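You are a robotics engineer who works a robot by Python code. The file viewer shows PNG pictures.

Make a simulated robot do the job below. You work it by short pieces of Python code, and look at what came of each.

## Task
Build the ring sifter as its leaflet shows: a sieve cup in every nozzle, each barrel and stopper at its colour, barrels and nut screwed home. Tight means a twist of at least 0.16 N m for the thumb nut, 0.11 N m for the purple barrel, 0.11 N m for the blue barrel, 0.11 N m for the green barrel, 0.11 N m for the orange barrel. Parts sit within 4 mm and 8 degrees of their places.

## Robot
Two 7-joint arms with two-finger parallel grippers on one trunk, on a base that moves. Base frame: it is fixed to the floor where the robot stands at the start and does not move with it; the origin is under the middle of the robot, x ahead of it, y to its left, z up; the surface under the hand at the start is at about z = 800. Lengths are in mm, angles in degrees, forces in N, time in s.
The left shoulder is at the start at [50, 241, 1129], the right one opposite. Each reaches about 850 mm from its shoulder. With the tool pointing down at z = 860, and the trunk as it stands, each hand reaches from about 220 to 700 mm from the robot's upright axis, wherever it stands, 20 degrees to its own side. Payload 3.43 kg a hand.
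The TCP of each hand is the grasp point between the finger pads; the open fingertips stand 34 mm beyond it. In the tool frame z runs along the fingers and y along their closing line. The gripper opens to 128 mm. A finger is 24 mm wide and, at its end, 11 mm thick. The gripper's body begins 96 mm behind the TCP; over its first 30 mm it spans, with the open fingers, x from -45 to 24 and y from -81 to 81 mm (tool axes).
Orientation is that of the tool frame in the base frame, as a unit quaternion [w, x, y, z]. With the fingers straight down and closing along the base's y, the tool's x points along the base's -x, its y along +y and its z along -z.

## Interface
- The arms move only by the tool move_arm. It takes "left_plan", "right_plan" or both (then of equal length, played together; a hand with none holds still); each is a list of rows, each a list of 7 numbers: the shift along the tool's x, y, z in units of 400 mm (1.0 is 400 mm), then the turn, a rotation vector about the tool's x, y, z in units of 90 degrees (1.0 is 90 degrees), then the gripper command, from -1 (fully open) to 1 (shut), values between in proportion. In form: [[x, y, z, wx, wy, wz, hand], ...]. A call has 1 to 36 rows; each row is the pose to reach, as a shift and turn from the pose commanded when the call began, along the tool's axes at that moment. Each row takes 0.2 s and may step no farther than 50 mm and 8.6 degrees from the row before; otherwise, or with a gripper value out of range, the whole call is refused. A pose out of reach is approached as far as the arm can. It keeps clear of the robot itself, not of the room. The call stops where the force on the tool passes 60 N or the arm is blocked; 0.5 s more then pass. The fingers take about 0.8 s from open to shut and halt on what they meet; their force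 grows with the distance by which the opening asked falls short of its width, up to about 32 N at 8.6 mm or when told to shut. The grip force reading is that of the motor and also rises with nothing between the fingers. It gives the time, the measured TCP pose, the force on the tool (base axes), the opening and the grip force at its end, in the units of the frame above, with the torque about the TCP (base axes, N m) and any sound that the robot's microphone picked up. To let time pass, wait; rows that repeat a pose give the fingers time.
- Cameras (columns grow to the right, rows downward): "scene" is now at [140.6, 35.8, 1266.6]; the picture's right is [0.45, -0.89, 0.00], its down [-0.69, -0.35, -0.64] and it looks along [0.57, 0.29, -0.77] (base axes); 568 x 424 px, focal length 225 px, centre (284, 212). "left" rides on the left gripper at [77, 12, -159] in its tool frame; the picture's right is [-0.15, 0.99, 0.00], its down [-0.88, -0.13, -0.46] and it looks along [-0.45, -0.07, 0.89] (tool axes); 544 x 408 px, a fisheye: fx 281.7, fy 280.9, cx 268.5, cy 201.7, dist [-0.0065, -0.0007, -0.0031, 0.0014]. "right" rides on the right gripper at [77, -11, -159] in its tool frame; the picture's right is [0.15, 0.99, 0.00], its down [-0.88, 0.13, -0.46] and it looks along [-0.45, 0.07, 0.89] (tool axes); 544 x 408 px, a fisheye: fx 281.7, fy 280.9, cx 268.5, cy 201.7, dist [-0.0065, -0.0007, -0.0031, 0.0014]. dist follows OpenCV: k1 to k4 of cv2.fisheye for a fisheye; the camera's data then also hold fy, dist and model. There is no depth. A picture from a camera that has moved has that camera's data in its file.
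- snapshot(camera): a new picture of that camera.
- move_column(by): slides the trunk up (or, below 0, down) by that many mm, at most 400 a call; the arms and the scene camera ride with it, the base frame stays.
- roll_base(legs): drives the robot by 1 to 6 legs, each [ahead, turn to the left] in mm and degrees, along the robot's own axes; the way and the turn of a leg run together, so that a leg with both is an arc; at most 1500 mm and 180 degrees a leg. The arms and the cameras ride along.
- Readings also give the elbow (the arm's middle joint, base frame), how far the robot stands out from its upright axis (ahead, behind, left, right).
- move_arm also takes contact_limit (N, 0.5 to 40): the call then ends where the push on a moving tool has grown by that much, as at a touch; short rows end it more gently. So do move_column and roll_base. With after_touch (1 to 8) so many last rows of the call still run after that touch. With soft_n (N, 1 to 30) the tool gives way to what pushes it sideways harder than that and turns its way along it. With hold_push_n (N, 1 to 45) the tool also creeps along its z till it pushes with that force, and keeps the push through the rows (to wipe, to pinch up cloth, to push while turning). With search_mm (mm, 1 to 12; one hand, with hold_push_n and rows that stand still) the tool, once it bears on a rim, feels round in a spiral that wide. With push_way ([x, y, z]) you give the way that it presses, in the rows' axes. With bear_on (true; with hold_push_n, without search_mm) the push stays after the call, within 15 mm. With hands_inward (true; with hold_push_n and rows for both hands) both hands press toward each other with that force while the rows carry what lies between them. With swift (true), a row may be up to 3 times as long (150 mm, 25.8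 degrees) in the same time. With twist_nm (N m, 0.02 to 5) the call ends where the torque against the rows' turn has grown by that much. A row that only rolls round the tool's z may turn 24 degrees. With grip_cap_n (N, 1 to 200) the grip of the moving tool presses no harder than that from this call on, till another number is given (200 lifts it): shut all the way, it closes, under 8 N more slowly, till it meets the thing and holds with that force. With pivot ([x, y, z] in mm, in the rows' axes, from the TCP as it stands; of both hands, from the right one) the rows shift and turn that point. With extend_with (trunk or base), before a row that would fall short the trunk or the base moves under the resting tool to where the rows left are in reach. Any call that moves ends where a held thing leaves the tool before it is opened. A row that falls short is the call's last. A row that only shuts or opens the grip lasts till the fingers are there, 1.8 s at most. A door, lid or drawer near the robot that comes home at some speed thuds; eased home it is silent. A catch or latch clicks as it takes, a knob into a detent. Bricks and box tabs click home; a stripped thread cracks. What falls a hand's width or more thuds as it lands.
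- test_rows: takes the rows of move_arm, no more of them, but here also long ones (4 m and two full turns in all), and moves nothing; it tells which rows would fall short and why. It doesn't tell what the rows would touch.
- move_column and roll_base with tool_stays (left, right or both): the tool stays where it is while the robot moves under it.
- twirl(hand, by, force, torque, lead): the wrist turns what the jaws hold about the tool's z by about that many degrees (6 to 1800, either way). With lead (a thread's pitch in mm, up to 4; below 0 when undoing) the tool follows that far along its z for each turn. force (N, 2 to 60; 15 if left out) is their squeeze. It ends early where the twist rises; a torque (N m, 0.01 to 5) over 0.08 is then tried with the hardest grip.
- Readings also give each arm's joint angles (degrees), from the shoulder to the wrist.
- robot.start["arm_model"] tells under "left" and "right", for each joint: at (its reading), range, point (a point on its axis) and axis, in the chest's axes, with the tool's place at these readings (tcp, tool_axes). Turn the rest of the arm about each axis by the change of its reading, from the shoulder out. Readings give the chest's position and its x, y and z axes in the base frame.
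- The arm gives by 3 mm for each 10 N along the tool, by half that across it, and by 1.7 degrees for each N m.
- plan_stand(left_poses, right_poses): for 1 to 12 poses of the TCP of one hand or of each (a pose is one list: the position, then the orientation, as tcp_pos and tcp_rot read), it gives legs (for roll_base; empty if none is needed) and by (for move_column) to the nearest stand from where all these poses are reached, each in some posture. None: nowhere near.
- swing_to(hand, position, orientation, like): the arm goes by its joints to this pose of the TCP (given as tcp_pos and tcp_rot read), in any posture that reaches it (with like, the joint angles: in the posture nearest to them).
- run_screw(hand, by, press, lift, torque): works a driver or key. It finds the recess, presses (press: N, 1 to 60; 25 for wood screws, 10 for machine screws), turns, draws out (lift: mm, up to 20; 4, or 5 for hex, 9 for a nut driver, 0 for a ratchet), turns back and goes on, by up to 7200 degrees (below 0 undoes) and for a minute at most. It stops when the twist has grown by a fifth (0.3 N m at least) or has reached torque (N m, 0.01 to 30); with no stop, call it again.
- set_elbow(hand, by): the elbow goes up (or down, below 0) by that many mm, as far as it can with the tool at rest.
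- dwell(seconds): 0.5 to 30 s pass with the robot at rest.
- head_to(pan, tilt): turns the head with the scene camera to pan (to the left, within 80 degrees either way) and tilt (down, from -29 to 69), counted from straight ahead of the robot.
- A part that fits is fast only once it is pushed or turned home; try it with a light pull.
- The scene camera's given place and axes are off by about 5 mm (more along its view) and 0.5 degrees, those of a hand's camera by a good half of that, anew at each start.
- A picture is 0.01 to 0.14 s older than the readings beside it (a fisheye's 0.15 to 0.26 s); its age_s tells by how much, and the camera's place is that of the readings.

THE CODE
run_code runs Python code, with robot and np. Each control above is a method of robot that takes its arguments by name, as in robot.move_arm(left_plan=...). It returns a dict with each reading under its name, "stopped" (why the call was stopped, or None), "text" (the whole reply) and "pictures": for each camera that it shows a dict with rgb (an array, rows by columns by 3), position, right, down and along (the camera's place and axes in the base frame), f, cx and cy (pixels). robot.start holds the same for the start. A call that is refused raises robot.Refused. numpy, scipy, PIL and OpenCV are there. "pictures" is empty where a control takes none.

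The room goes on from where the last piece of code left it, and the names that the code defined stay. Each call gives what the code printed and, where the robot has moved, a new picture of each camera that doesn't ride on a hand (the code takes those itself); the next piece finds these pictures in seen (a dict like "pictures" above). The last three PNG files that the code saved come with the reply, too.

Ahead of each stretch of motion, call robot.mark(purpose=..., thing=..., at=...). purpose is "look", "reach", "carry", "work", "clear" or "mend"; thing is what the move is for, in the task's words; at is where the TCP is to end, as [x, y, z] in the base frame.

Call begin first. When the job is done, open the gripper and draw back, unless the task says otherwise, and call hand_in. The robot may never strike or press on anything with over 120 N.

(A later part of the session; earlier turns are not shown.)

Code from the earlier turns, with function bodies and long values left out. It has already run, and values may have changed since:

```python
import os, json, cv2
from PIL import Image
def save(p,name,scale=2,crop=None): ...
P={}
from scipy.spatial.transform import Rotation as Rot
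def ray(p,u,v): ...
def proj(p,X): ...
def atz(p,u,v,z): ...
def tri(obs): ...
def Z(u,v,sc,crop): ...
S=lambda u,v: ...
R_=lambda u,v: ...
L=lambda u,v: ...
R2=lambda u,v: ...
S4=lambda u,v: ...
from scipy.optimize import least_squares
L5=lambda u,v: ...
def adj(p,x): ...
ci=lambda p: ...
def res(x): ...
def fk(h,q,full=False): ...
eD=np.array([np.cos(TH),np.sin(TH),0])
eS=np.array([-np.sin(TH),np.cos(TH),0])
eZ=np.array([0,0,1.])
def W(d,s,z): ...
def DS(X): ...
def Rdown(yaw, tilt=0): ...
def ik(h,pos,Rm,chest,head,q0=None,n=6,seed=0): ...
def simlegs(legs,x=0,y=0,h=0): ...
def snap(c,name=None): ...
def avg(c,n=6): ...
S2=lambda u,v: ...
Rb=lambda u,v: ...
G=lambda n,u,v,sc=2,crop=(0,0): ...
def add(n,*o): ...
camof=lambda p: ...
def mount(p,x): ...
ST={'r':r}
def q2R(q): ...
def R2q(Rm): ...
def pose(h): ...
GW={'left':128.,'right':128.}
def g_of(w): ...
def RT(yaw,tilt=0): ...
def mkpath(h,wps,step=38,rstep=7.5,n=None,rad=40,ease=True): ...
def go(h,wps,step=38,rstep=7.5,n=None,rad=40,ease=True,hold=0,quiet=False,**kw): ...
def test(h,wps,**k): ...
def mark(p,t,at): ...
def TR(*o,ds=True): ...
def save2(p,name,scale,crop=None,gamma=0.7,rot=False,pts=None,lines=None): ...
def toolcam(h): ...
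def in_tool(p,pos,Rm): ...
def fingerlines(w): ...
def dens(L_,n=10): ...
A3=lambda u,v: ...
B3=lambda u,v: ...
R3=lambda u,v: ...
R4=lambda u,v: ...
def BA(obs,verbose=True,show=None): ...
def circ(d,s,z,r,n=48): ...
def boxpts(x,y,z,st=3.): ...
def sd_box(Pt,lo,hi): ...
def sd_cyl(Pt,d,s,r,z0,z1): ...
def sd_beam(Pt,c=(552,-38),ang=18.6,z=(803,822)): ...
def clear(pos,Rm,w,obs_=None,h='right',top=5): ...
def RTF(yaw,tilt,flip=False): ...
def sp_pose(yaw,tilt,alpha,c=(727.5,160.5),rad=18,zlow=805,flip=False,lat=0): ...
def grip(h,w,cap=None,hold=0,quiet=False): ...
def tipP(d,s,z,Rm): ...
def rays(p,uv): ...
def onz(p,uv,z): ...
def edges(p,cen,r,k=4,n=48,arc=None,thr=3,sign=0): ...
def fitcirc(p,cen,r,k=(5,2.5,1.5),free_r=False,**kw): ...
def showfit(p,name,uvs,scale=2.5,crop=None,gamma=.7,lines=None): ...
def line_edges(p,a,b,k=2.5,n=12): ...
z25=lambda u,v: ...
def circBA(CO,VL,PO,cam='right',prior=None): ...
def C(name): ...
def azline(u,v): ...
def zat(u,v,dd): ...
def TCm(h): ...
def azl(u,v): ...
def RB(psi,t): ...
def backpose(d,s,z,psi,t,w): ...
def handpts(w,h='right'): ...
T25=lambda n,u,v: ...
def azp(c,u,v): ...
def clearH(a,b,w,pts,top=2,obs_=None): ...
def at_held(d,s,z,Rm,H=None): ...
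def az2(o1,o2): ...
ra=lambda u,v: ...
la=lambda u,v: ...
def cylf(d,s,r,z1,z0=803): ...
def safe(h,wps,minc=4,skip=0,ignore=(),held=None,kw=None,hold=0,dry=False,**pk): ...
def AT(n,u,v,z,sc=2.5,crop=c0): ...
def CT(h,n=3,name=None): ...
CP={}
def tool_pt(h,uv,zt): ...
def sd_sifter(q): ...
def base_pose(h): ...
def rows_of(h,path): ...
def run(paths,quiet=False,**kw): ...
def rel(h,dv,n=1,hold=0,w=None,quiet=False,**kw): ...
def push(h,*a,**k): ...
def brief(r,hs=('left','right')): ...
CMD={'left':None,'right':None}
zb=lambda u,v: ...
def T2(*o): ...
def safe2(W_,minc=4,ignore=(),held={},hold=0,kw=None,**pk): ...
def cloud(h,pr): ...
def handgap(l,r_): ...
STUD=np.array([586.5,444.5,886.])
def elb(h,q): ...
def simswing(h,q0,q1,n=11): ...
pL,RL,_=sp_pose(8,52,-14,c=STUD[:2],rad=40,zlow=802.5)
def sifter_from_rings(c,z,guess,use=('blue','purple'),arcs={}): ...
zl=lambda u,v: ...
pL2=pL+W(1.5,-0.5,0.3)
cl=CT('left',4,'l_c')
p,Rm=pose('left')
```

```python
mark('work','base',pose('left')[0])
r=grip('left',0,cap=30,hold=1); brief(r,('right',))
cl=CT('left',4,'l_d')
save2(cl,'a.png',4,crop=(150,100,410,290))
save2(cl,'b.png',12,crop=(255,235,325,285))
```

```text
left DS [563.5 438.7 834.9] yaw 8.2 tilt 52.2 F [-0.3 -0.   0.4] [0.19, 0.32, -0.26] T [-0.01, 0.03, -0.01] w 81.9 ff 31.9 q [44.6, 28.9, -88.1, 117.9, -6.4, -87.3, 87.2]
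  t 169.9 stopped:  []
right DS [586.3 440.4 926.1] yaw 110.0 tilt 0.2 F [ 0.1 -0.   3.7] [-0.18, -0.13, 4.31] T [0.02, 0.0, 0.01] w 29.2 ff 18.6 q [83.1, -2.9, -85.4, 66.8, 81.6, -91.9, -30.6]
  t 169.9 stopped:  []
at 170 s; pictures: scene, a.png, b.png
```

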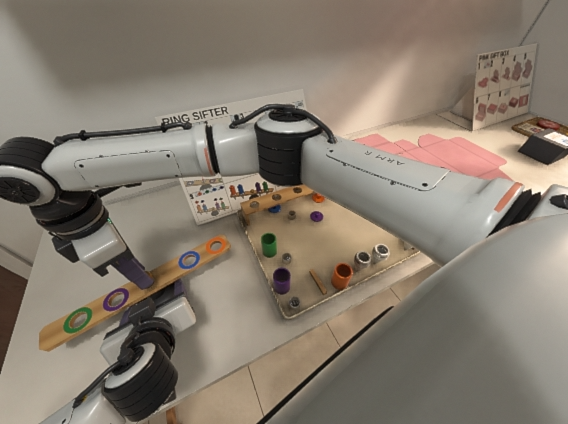

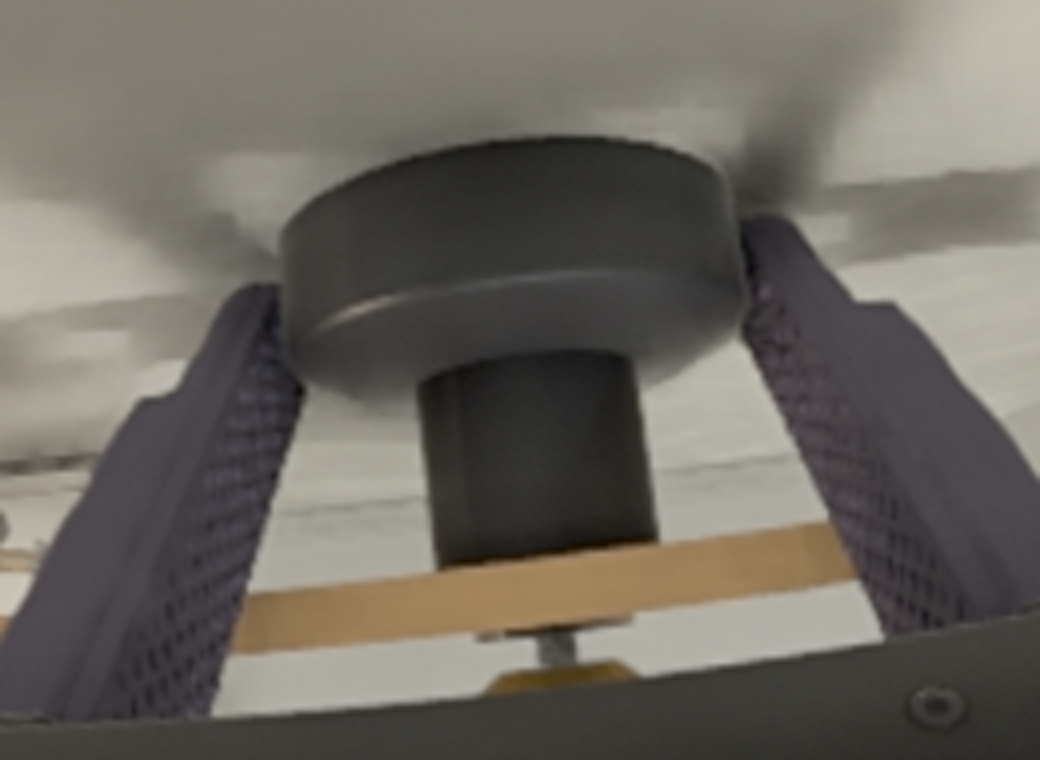

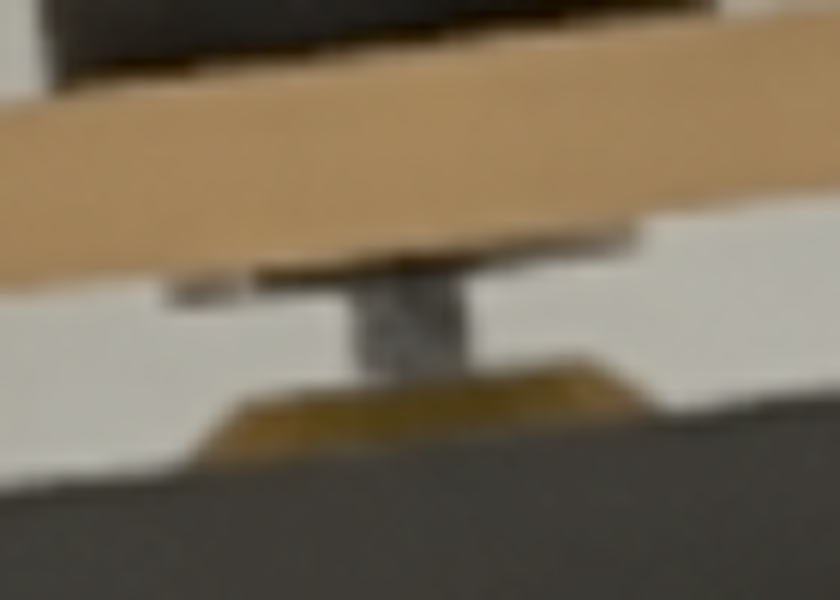

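```python
p0,R0=pose('right'); lp=(*pose('left'),84)
print([handgap(lp,(p0,R0@Rot.from_euler('z',a,degrees=True).as_matrix(),38)) for a in range(-140,200,20)])
mark('work','thumb nut',p0-[0,0,6])
angs=[8,24,44,64,84,104,124,144,162,175,180]
rows=[[0,0,0,0,0,a/90,g_of(GW['right'])] for a in angs]
r=robot.move_arm(right_plan=rows,hold_push_n=4,twist_nm=0.15,pivot=[0.9,0,0]); ST['r']=r; CMD['right']=None; brief(r)
cl=CT('left',4,'l_e'); cr=CT('right',4,'r_e')
save2(cl,'b.png',12,crop=(255,235,325,285)); save2(cr,'a.png',2)
```

```text
[35.7, 40.3, 41.3, 43.5, 40.2, 40.6, 35.8, 35.7, 34.7, 34.8, 39.6, 41.3, 43.5, 40.2, 40.4, 35.0, 34.8]
left DS [563.3 438.7 834.9] yaw 8.2 tilt 52.1 F [ 0.7 -1.7  0.1]  T [0.35, 0.15, 0.37] w 81.9 ff 31.6 q [44.6, 28.8, -88.1, 117.9, -6.4, -87.4, 87.2]
right DS [586.2 441.4 923. ] yaw -69.9 tilt 0.2 F [-2.4  2.8  1.3]  T [0.06, 0.05, 0.01] w 29.1 ff 19.4 q [72.6, -4.9, -69.5, 67.0, 65.2, -102.0, 146.0]
  t 172.5 stopped:  []
at 172 s; pictures: scene, b.png, a.png
```

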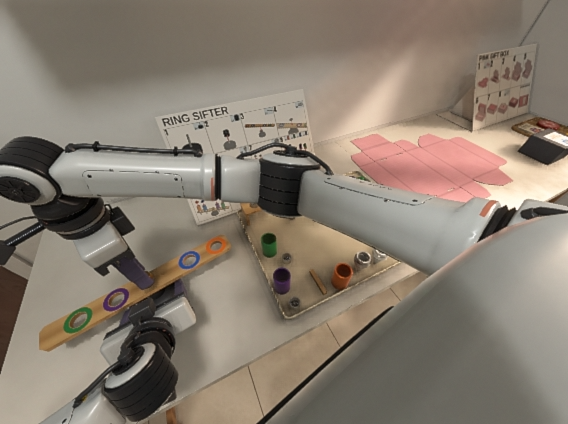

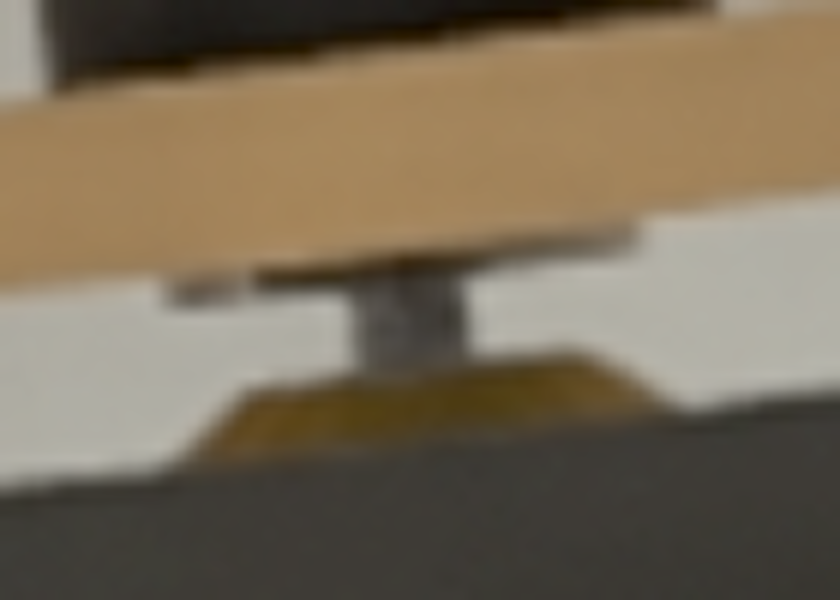

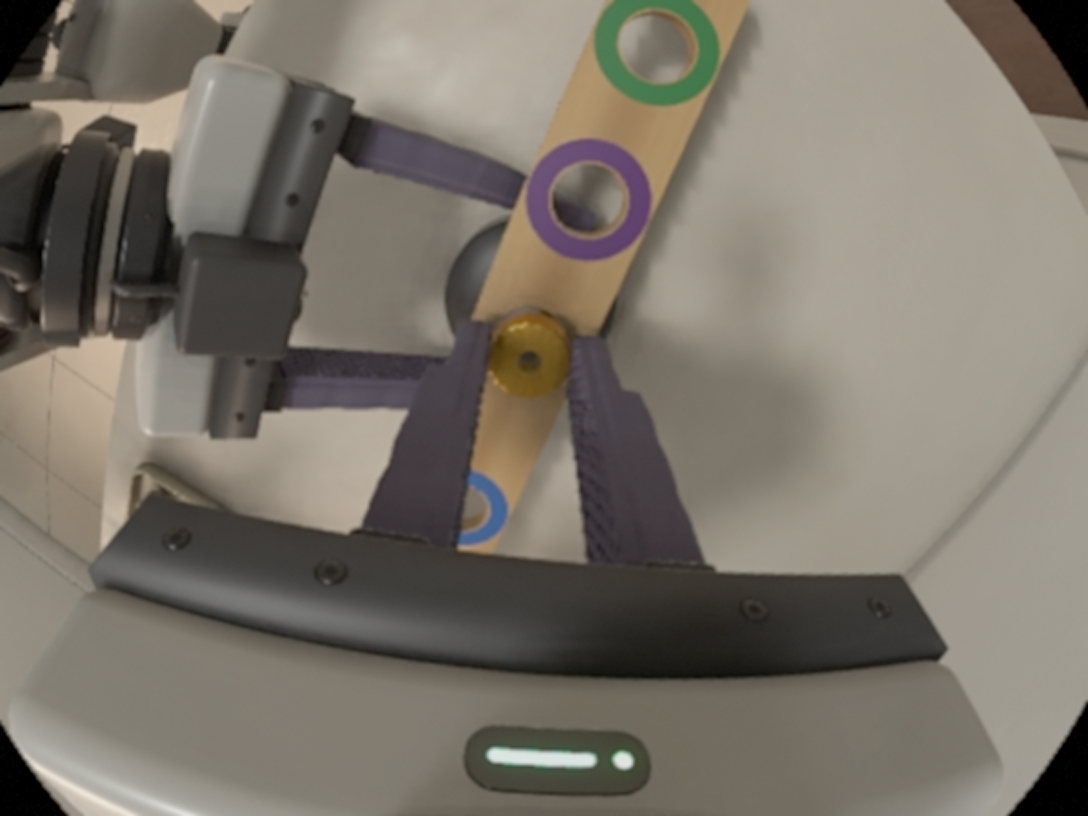

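```python
def prof(c,u0,u1,v0,v1):
    im=c['rgb'].astype(float); g=(im[:,:,0]-im[:,:,2]); g=g[v0:v1,u0:u1].mean(1); return g
for k in('l_d','l_e'):
    im=CP[k]['rgb'].astype(float)[:,:,2]
    out=[]
    for u in (278,280,282,297,299,301):
        col=im[260:272,u]; out.append(round(float(((col-col[-3:].min())/(col[:4].max()-col[-3:].min())).clip(0,1)[2:].sum()),2))
    print(k,out)
print('px/mm',np.linalg.norm(proj(cl,[W(586.5,444,880)])-proj(cl,[W(586.5,444,879)])))
save2(cr,'a.png',9,crop=(225,140,305,215))
r=robot.snapshot(camera='right'); print(r['text'][:900])
```

```text
l_d [5.98, 5.58, 5.33, 3.66, 3.31, 3.03]
l_e [5.11, 4.93, 4.44, 2.75, 2.54, 2.28]
px/mm 1.4031309963829184
taken
at 172 s; pictures: a.png
```

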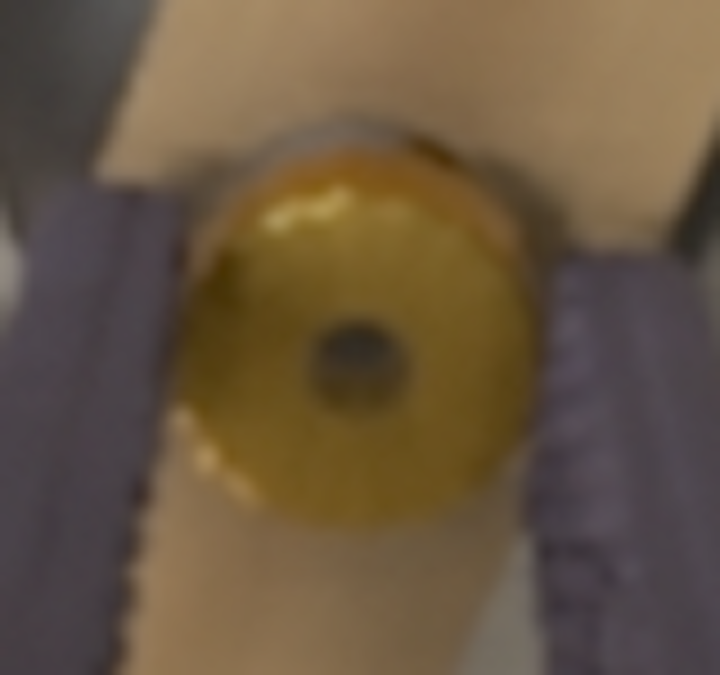

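```python
for zt in (28,30,32): print(tool_pt('right',Z(357,367,9,(225,140)),zt))
p0,R0=pose('right')
ax=p0+R0@[1.0,0,0]+W(-0.5,0.6,0)
mark('work','thumb nut',ax-[0,0,4])
angs=[0,0,-8,-28,-51,-74,-97,-120,-143,-166,-189,-212,-235,-258,-280,-294,-300,-300]
rows=[]
for i,a in enumerate(angs):
    rows.append([0,0,0,0,0,a/90,g_of(39)])
dv=R0.T@(ax-[0,0,4]-p0)/400
print(dv*400)
# the shift is made in the slow rows at the start and end, the fast rows only roll
fr=[0,0,0,0,0,0,0,0,0,0,0,0,0,0,0,0,1,1]
for row,f in zip(rows,fr): row[:3]=[float(x*f) for x in dv]
print(robot.test_rows(right_plan=rows)['text'])
```

```text
[ 2.24998149 -0.33036154 28.        ]
[ 1.37594957 -0.24029321 30.        ]
[ 0.50191765 -0.15022488 32.        ]
[ 1.72136799 -0.25529231  4.00305559]
every row is in reach
at 172 s; pictures: scene
```

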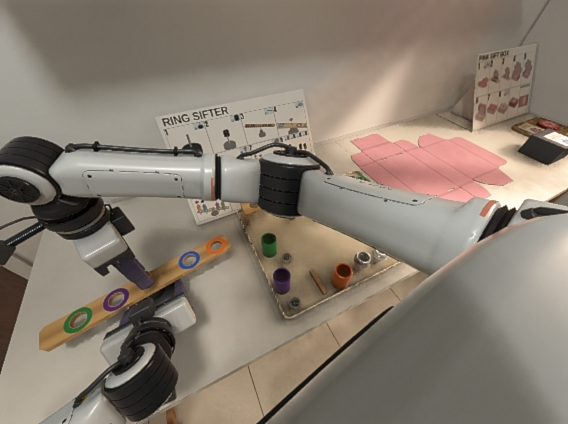

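```python
dv=np.array([1.6,-0.25,3.0])/400
angs=[0,-8,-28,-51,-74,-97,-120,-143,-166,-189,-212,-235,-258,-278,-286,-290,-290]
fr=[0,.5]+[.5]*12+[.8,1,1]
rows=[[float(dv[0]*f),float(dv[1]*f),float(dv[2]*f),0,0,a/90,g_of(39)] for a,f in zip(angs,fr)]
r=robot.move_arm(right_plan=rows); ST['r']=r; CMD['right']=None; GW['right']=39; brief(r)
cl=CT('left',4,'l_f'); cr=CT('right',4,'r_f')
save2(cl,'b.png',12,crop=(255,235,325,285)); save2(cr,'a.png',9,crop=(220,140,310,215))
```

```text
left DS [563.3 438.6 834.9] yaw 8.2 tilt 52.1 F [-0.7 -0.8  0.8]  T [0.01, 0.0, -0.01] w 81.9 ff 32.2 q [44.7, 28.9, -88.1, 118.0, -6.4, -87.4, 87.2]
right DS [586.6 440.9 920.6] yaw -140.1 tilt 0.3 F [-0.7 -0.  -0.2]  T [-0.01, -0.01, 0.0] w 39.5 ff 0.1 q [83.3, -2.6, -86.8, 67.2, 82.2, -90.8, -140.2]
  t 176.6 stopped:  []
at 177 s; pictures: scene, b.png, a.png
```

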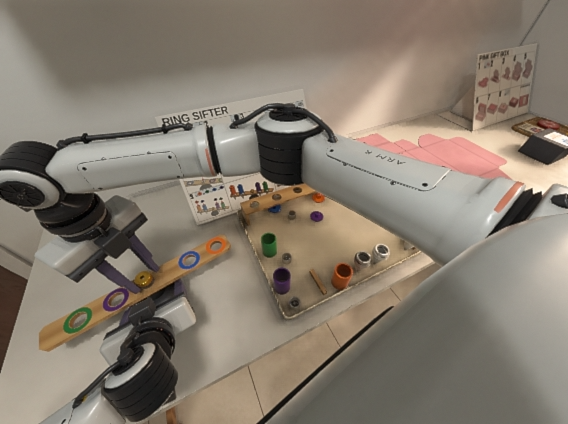

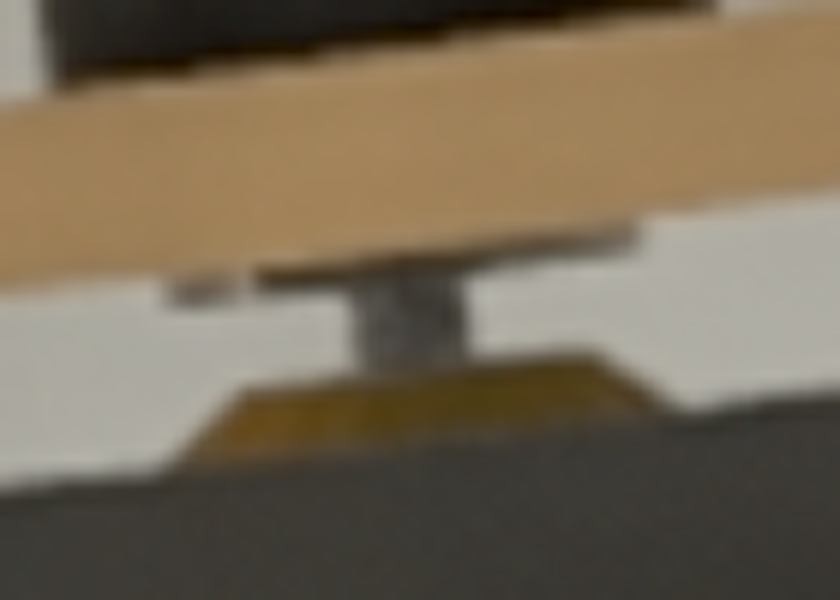

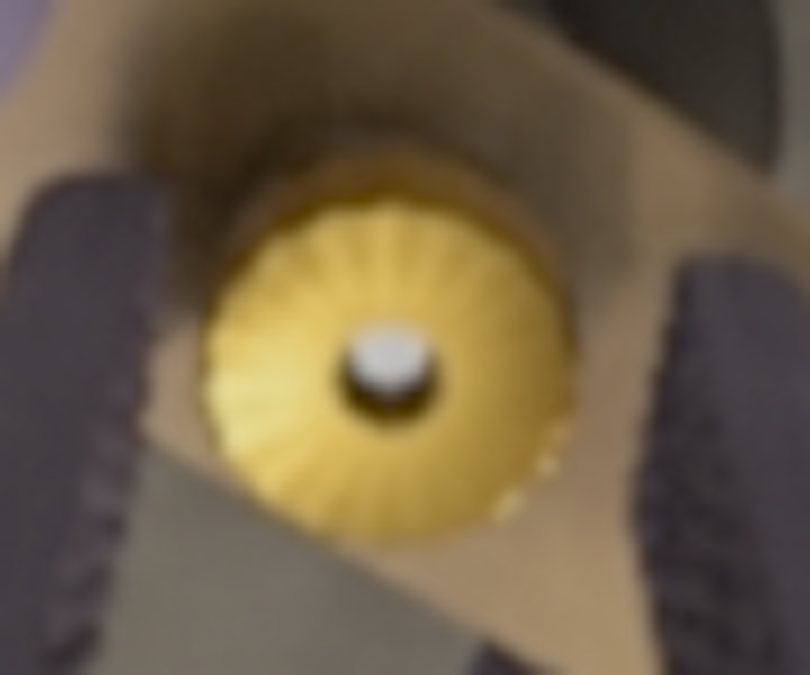

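```python
def fit_tool(name,h,zt,r0,guess=(1,0),arc=None,free_r=True):
    q=dict(TCm(h)); q['rgb']=CP[name]['rgb']
    cen=np.array([guess[0],guess[1],zt],float); r=r0
    for kk in (4,2,1.5):
        a=np.linspace(0,2*np.pi,60,endpoint=False)
        uv,sc=edges(q,cen,r,kk,n=60,arc=arc)
        Xp=onz(q,uv,zt)
        f=lambda x:(np.hypot(Xp[:,0]-x[0],Xp[:,1]-x[1])-(x[2] if free_r else r))*sc
        s=least_squares(f,[cen[0],cen[1],r],loss='cauchy',f_scale=.5); cen[:2]=s.x[:2]
        if free_r: r=s.x[2]
    return cen.round(2),round(r,2),len(uv),round(float(np.std(f(s.x))),2)
for nm,zs in (('r_b',(28,30,32)),('r_e',(28,30,32)),('r_f',(24,26,28))):
    for zt in zs: print(nm,fit_tool(nm,'right',zt,15))
for zt in (24,26,28): print(tool_pt('right',Z(388,374,9,(220,140)),zt))
```

```text
r_b (array([ 2.35, -0.35, 28.  ]), np.float64(14.3), 59, 0.55)
r_b (array([ 1.51, -0.27, 30.  ]), np.float64(14.48), 57, 0.51)
r_b (array([ 0.62, -0.18, 32.  ]), np.float64(14.63), 58, 0.53)
r_e (array([ 2.73,  0.03, 28.  ]), np.float64(14.14), 53, 0.48)
r_e (array([ 1.87,  0.13, 30.  ]), np.float64(14.3), 53, 0.49)
r_e (array([ 1.  ,  0.22, 32.  ]), np.float64(14.46), 53, 0.48)
r_f (array([ 2.77, -1.36, 24.  ]), np.float64(13.89), 56, 0.49)
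r_f (array([ 1.89, -1.26, 26.  ]), np.float64(14.06), 56, 0.5)
r_f (array([ 0.99, -1.19, 28.  ]), np.float64(14.21), 56, 0.49)
[ 3.28034043 -1.48013182 24.        ]
[ 2.39818083 -1.40104415 26.        ]
[ 1.51602122 -1.32195647 28.        ]
at 177 s; pictures: none, as the robot has not moved
```

```python
r=robot.move_arm(right_plan=[[1.2/400,-1.2/400,0.5/400,0,0,0,g_of(39)]]); ST['r']=r; brief(r,('right',))
r=robot.twirl(hand='right',by=720,force=15,torque=0.22,lead=1.25); ST['r']=r; CMD['right']=None; brief(r)
cl=CT('left',4,'l_g'); cr=CT('right',4,'r_g')
save2(cl,'b.png',12,crop=(255,235,325,285)); save2(cr,'a.png',9,crop=(220,140,310,215))
```

```text
right DS [586.9 443.2 917.5] yaw -140.3 tilt 0.3 F [ 0.2 -0.  -0.4]  T [-0.01, 0.0, -0.01] w 39.5 ff 0.0 q [83.2, -3.2, -86.9, 66.3, 82.1, -90.6, -140.3]
  t 177.2 stopped:  []
left DS [563.3 438.7 834.9] yaw 8.2 tilt 52.1 F [-0.6 -0.2  0.5] [-0.54, -0.24, 0.14] T [-0.03, 0.05, 0.02] w 81.9 ff 31.7 q [44.7, 28.9, -88.0, 118.1, -6.3, -87.6, 87.1]
right DS [586.5 442.1 915.8] yaw 41.6 tilt 0.4 F [0.6 0.1 0. ] [0.03, -0.06, -0.17] T [0.0, 0.0, 0.0] w 45.3 ff 0.0 q [69.8, -6.1, -66.6, 66.4, 60.6, -103.9, 33.4]
  t 219.3 stopped:  ['fingers rolled: 720.0', 'strokes: 5']
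at 219 s; pictures: scene, b.png, a.png
```

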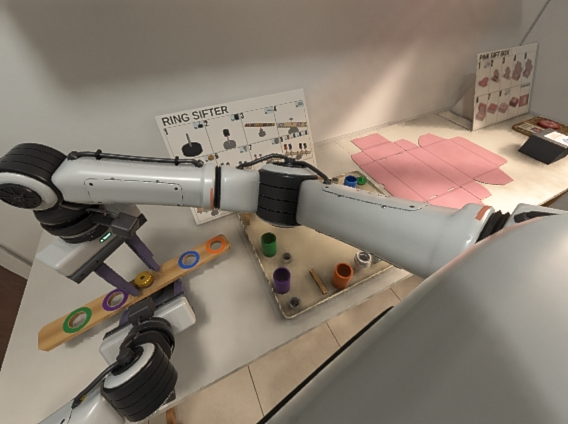

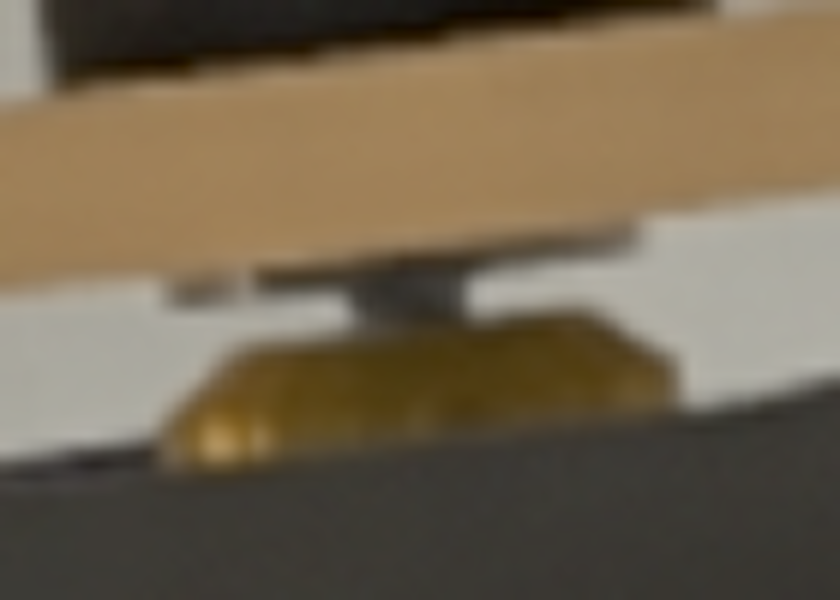

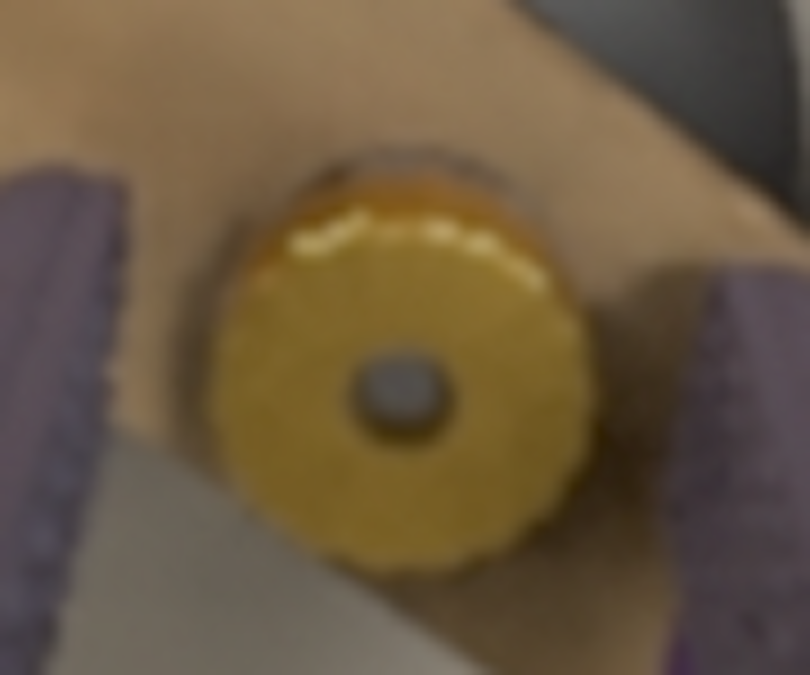

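```python
GW['right']=45
r=robot.twirl(hand='right',by=1260,force=15,torque=0.22,lead=1.25); ST['r']=r; CMD['right']=None; brief(r)
cl=CT('left',4,'l_h'); cr=CT('right',4,'r_h')
save2(cl,'b.png',12,crop=(255,235,325,285)); save2(cr,'a.png',2)
```

```text
left DS [563.4 438.6 834.9] yaw 8.2 tilt 52.1 F [-0.3 -0.1 -0.7] [-0.26, -0.15, -0.11] T [-0.03, -0.01, -0.02] w 81.9 ff 32.2 q [44.7, 28.9, -88.1, 118.0, -6.4, -87.4, 87.1]
right DS [585.4 443.  914.4] yaw 61.6 tilt 0.7 F [-0.   0.4  0.8] [0.14, 0.12, -0.27] T [0.01, -0.01, 0.01] w 45.4 ff 0.0 q [74.5, -4.8, -74.3, 65.6, 68.8, -99.3, 15.3]
  t 269.8 stopped: the twist at the wrist rose to the torque asked for ['fingers rolled: 550.0', 'strokes: 6', 'stopped: the twist at the wrist rose to the torque asked for']
at 270 s; pictures: scene, b.png, a.png
```

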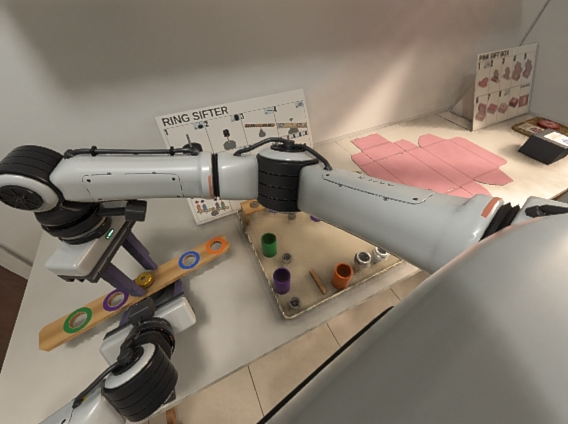

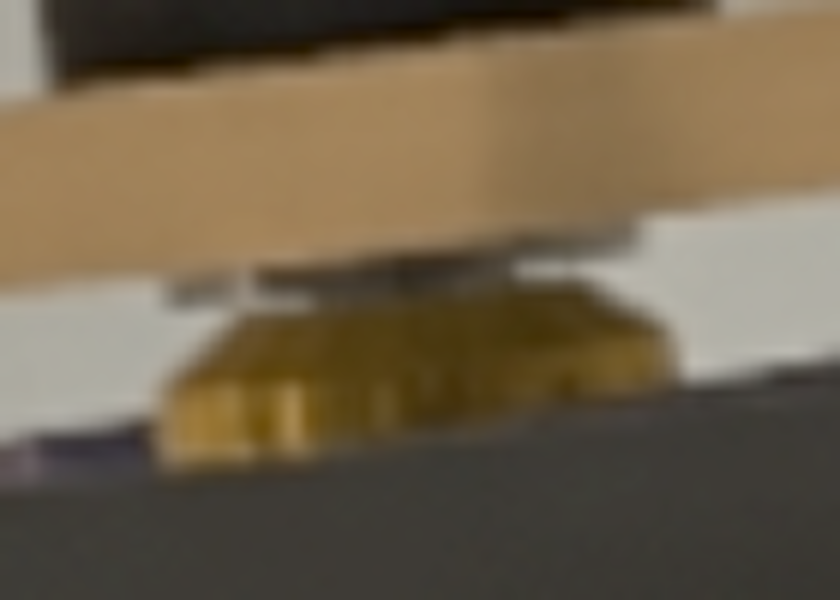

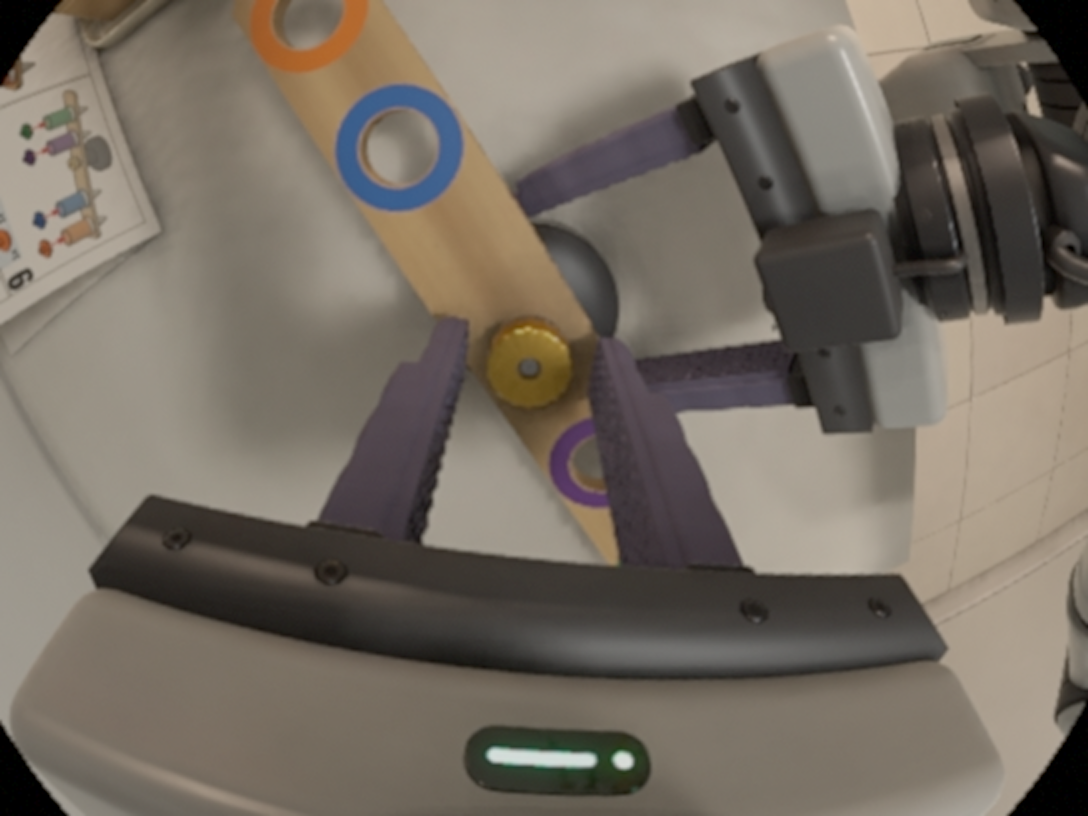

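```python
cl=CT('left',24,'l_i')
def rect_view(c,cen,ex,ez,wx,wz,res=0.05,name='a.png',gamma=0.8):
    xs=np.arange(-wx,wx,res); zs=np.arange(wz,-wz,-res)
    X=cen+xs[None,:,None]*ex+zs[:,None,None]*ez
    uv=proj(c,X.reshape(-1,3)).reshape(len(zs),len(xs),2).astype(np.float32)
    im=cv2.remap(c['rgb'],uv[...,0],uv[...,1],cv2.INTER_LANCZOS4)
    return ((im/255.)**gamma*255).astype(np.uint8)
cen=W(586.5,442,872); ex=-(np.cos(np.radians(8))*eS-np.sin(np.radians(8))*eD)
ims=[rect_view(CP[k],cen,ex,eZ,24,9) for k in('l_d','l_g','l_i')]
Image.fromarray(np.vstack(ims)).save('a.png')
print(DS(cl['position']))
for k,im in zip(('l_d','l_g','l_i'),ims):
    for x in(-14,-9,-6,0,6,9,14):
        j=int((x+24)/.05); print(k,x,im[::10,j-5:j+5,2].mean(1).round().astype(int)[2:26])
```

```text
[388.6 416.9 871.9]
l_d -14 [156 156 156 156 156 157 158 156 151 146 138 132 124 103  85  79  77  75  75  77  78  78  78  79]
l_d -9 [158 156 156 156 156 156 155 156 143 103  69  60  67  80  84  80  76  76  75  76  76  76  77  77]
l_d -6 [156 157 156 155 156 156 157 150 125  89  60  49  56  71  82  83  79  76  76  77  76  76  77  79]
l_d 0 [62 61 59 55 52 47 43 41 38 29 14  8 35 69 85 84 80 77 77 77 79 79 79 79]
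l_d 6 [158 155 156 155 156 155 157 157 133  84  37  23  49  80  86  82  80  77  75  75  76  76  77  79]
l_d 9 [156 155 154 155 155 156 156 153 136 106  75  55  55  74  88  84  78  78  77  77  78  79  77  77]
l_d 14 [153 152 152 154 154 154 154 158 149 120  99  95  91  87  83  79  77  76  76  76  76  77  77  78]
l_g -14 [154 155 154 154 154 155 156 155 149 142 135 130 122 103  84  76  74  74  74  75  75  76  76  75]
l_g -9 [ 23  27  38  76 119 144 150 152 141 102  65  54  61  75  82  79  75  73  73  74  74  75  75  76]
l_g -6 [ 14  15  25  54 103 142 155 149 131  99  64  49  54  68  80  82  76  74  74  75  75  74  74  75]
l_g 0 [10 14 20 26 26 27 31 34 37 38 31 25 40 69 83 82 78 75 75 75 75 75 75 77]
l_g 6 [ 15  17  31  63 103 134 149 150 129  87  48  33  52  77  84  79  77  75  74  75  74  74  74  75]
l_g 9 [ 23  23  34  61 100 135 148 144 131 107  80  62  58  72  85  82  76  76  75  75  74  74  74  75]
l_g 14 [140 148 150 149 149 148 148 152 144 116  93  88  85  83  79  76  74  74  74  74  74  74  74  74]
l_i -14 [ 88 122 144 156 161 160 160 159 155 149 142 136 128 101  74  64  63  63  64  64  64  65  66  67]
l_i -9 [ 10  14  18  20  20  24  44  91 119  96  65  58  60  67  70  67  63  62  62  63  63  63  64  65]
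l_i -6 [ 9  9  9  9 10 15 26 45 72 78 58 46 49 60 69 71 69 66 65 66 67 68 69 70]
l_i 0 [12 10  9  9 11 16 22 23 26 28 26 23 39 69 84 82 79 75 75 76 76 76 77 77]
l_i 6 [11 14 15 17 20 22 31 53 64 54 39 33 52 79 86 81 79 77 76 76 76 76 76 77]
l_i 9 [  7  10  15  20  25  31  37  63  98 101  80  63  59  74  87  84  79  79  79  79  77  77  77  77]
l_i 14 [ 47  67  97 126 143 152 154 157 149 120  96  92  90  86  81  77  75  74  75  75  75  76  76  76]
at 270 s; pictures: a.png
```

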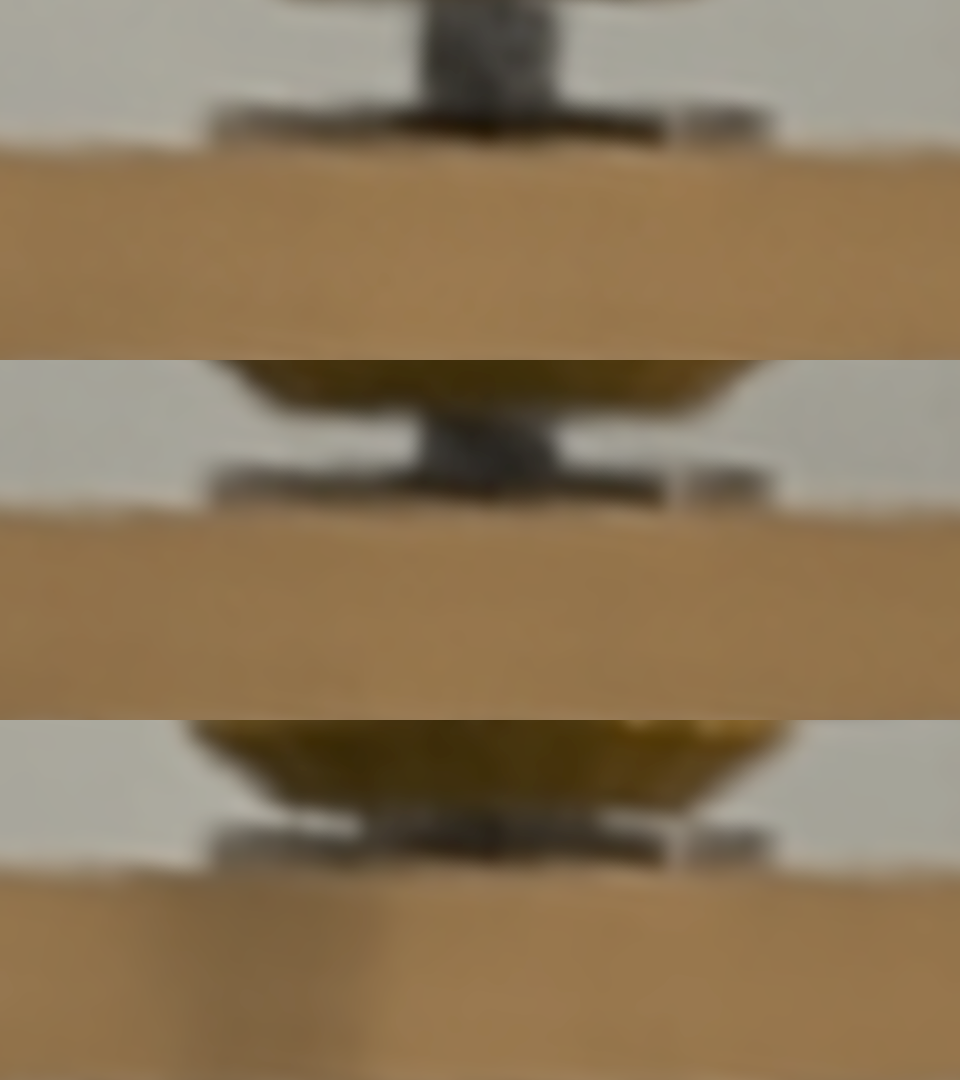

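```python
print(list(P.keys())); print(list(CP.keys()))
res=[]
for k in P:
    try:
        c=CP[k] if k in CP else C(k)
    except Exception as e:
        c=P[k]
    for nm,(d,s) in {'n1':(439,-10),'n2':(440,-63),'n3':(435,-166)}.items():
        X=W(d,s,840); v=X-c['position']
        if v@c['along']/np.linalg.norm(v)<0.6: continue
        uv=proj(c,[X])[0]
        if 20<uv[0]<c['rgb'].shape[1]-20 and 20<uv[1]<c['rgb'].shape[0]-20: res.append((round(float(np.linalg.norm(v))),k,nm,uv.round(),round(float(np.degrees(np.arcsin(-v[2]/np.linalg.norm(v)))))))
for x in sorted(res,key=lambda t:t[0])[:40]: print(x)
```

```text
['scene0', 'left0', 'right0', 'scene1', 'left1', 'right1', 'scene2', 'left2', 'right2', 'right3', 'right4', 'right5', 'scene5', 'right6', 'scene6', 'right7', 'right8', 'right9', 'right10', 'right11', 'scene11', 'right12', 'right13', 'right14', 'right15', 'scene15', 'right16', 'right17', 'right18', 'scene18', 'right19', 'right20', 'right21', 'left21', 'scene21', 'right22', 'left22', 'right23', 'left23', 'right24', 'right25', 'left25', 'right26', 'right27', 'right28', 'left28', 'right29', 'right30', 'left30', 'scene30', 'right31', 'left31', 'right32', 'right33', 'right34', 'right35', 'right36', 'right37', 'right38', 'right39', 'right40', 'right41', 'right42', 'scene42', 'left42', 'left43', 'right43', 'left44', 'right44', 'l_a', 'r_a', 'l_b', 'r_b', 'l_c', 'l_d', 'l_e', 'r_e', 'l_f', 'r_f', 'l_g', 'r_g', 'l_h', 'r_h', 'l_i']
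['right27', 'right28', 'right29', 'right30', 'right31', 'right32', 'right33', 'right34', 'right35', 'right36', 'right37', 'right38', 'right39', 'right40', 'right41', 'right42', 'left43', 'right43', 'left44', 'right44', 'l_a', 'r_a', 'l_b', 'r_b', 'l_c', 'l_d', 'l_e', 'r_e', 'l_f', 'r_f', 'l_g', 'r_g', 'l_h', 'r_h', 'l_i']
(190, 'right26', 'n2', array([438., 132.]), 54)
(212, 'right26', 'n1', array([436., 204.]), 47)
(222, 'right39', 'n1', array([169.,  37.]), 70)
(232, 'right25', 'n2', array([399., 109.]), 63)
(249, 'right25', 'n1', array([403., 171.]), 56)
(332, 'right33', 'n2', array([510., 272.]), 27)
(339, 'right32', 'n3', array([514., 149.]), 39)
(346, 'right34', 'n3', array([517., 158.]), 38)
(356, 'right33', 'n1', array([485., 308.]), 25)
(358, 'right32', 'n2', array([479., 231.]), 37)
(365, 'right34', 'n2', array([480., 238.]), 36)
(381, 'right32', 'n1', array([461., 267.]), 34)
(387, 'right34', 'n1', array([461., 273.]), 34)
(401, 'right13', 'n1', array([495.,  86.]), 34)
(406, 'right15', 'n1', array([441., 115.]), 23)
(421, 'right15', 'n2', array([453.,  82.]), 22)
(455, 'right0', 'n3', array([245., 171.]), 68)
(455, 'right1', 'n3', array([245., 171.]), 68)
(457, 'right0', 'n2', array([310., 169.]), 67)
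(457, 'right1', 'n2', array([310., 169.]), 67)
(465, 'right0', 'n1', array([342., 166.]), 65)
(465, 'right1', 'n1', array([342., 166.]), 65)
(472, 'left0', 'n1', array([166., 197.]), 57)
(472, 'left1', 'n1', array([166., 197.]), 57)
(500, 'left0', 'n2', array([142., 208.]), 52)
(500, 'left1', 'n2', array([142., 208.]), 52)
(511, 'scene0', 'n1', array([321., 237.]), 55)
(511, 'scene1', 'n1', array([321., 237.]), 55)
(516, 'scene0', 'n2', array([346., 241.]), 54)
(516, 'scene1', 'n2', array([346., 241.]), 54)
(536, 'scene0', 'n3', array([395., 252.]), 51)
(536, 'scene1', 'n3', array([395., 252.]), 51)
(555, 'scene2', 'n1', array([423., 269.]), 49)
(557, 'scene5', 'n1', array([423., 270.]), 50)
(557, 'scene6', 'n1', array([423., 270.]), 50)
(557, 'scene11', 'n1', array([423., 270.]), 50)
(558, 'scene15', 'n1', array([423., 270.]), 50)
(558, 'scene18', 'n1', array([422., 271.]), 50)
(558, 'scene21', 'n1', array([422., 270.]), 50)
(558, 'scene30', 'n1', array([422., 270.]), 50)
at 270 s; pictures: none, as the robot has not moved
```

```python
def getc(k):
    if k in CP: return CP[k]
    try: return C(k)
    except Exception: return P[k]
def vview(c,cen,wx,wz,res,gamma=0.75):
    """upright view: a plane through cen, square to the line of sight"""
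    v=cen-c['position']; v/=np.linalg.norm(v); ex=np.cross(v,eZ); ex/=np.linalg.norm(ex); ez=np.cross(ex,v)
    return rect_view(c,cen,ex,ez,wx,wz,res,gamma=gamma)
ims=[vview(getc(k),W(439,-36,838),70,55,0.25) for k in('right26','right25','right33','right15')]
Image.fromarray(np.vstack([np.hstack(ims[:2]),np.hstack(ims[2:])])).save('a.png')
# best leaflet views
res=[]
X=W(759+0.567*70,120,870)
for k in P:
    c=getc(k); v=X-c['position']
    if v@c['along']/np.linalg.norm(v)<0.7: continue
    res.append((round(float(np.linalg.norm(v))),k))
print(sorted(res)[:20])
```

```text
[(131, 'right15'), (163, 'right14'), (201, 'right13'), (236, 'right5'), (236, 'right6'), (247, 'right4'), (251, 'right8'), (274, 'right7'), (277, 'right12'), (278, 'right11'), (280, 'right20'), (281, 'right19'), (294, 'right10'), (307, 'right17'), (311, 'right18'), (320, 'right16'), (345, 'right33'), (348, 'right3'), (360, 'right9'), (372, 'right34')]
at 270 s; pictures: a.png
```

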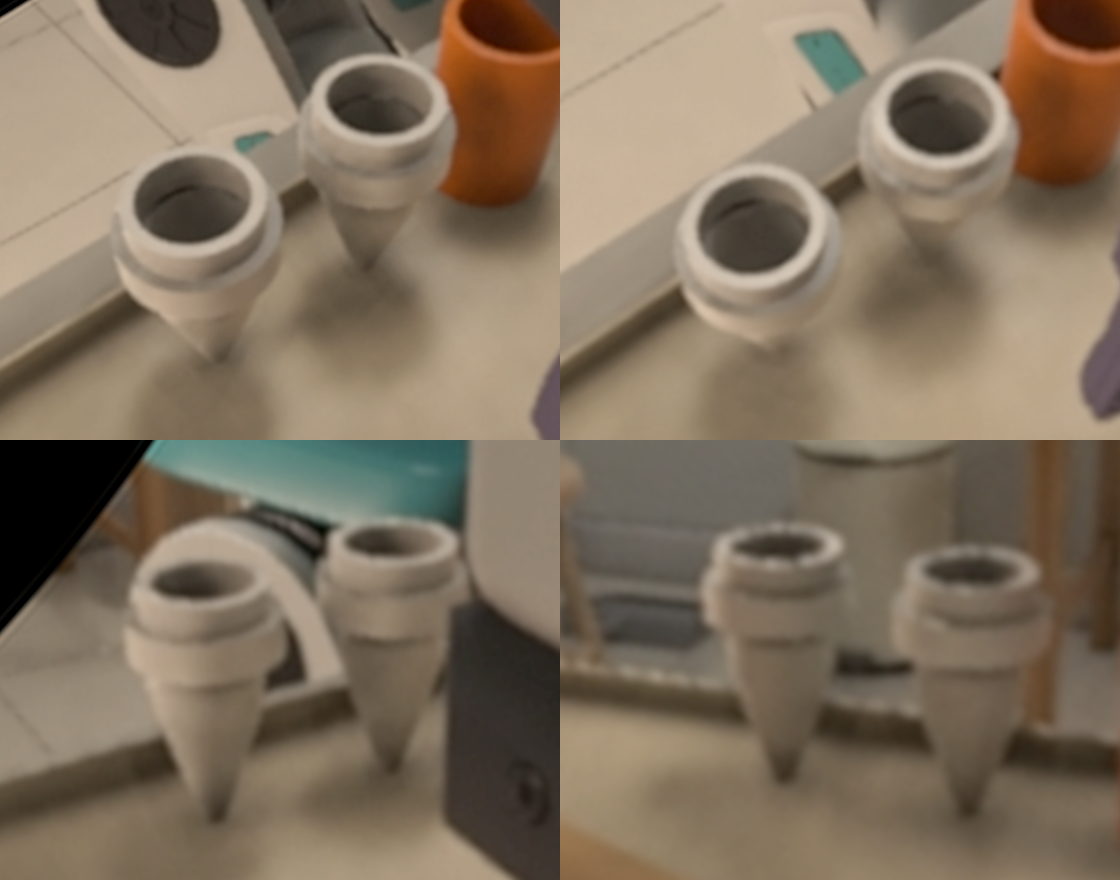

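```python
up=(0.567*eD+eZ)/np.hypot(0.567,1)
cen=W(759+0.567*105,120,905)
ims=[rect_view(getc(k),cen,-eS,up,215,125,0.36,gamma=0.9) for k in('right3','right9','right10')]
for i,n in enumerate('abc'): Image.fromarray(ims[i]).save(n+'.png')
```

```text
at 270 s; pictures: a.png, b.png, c.png
```

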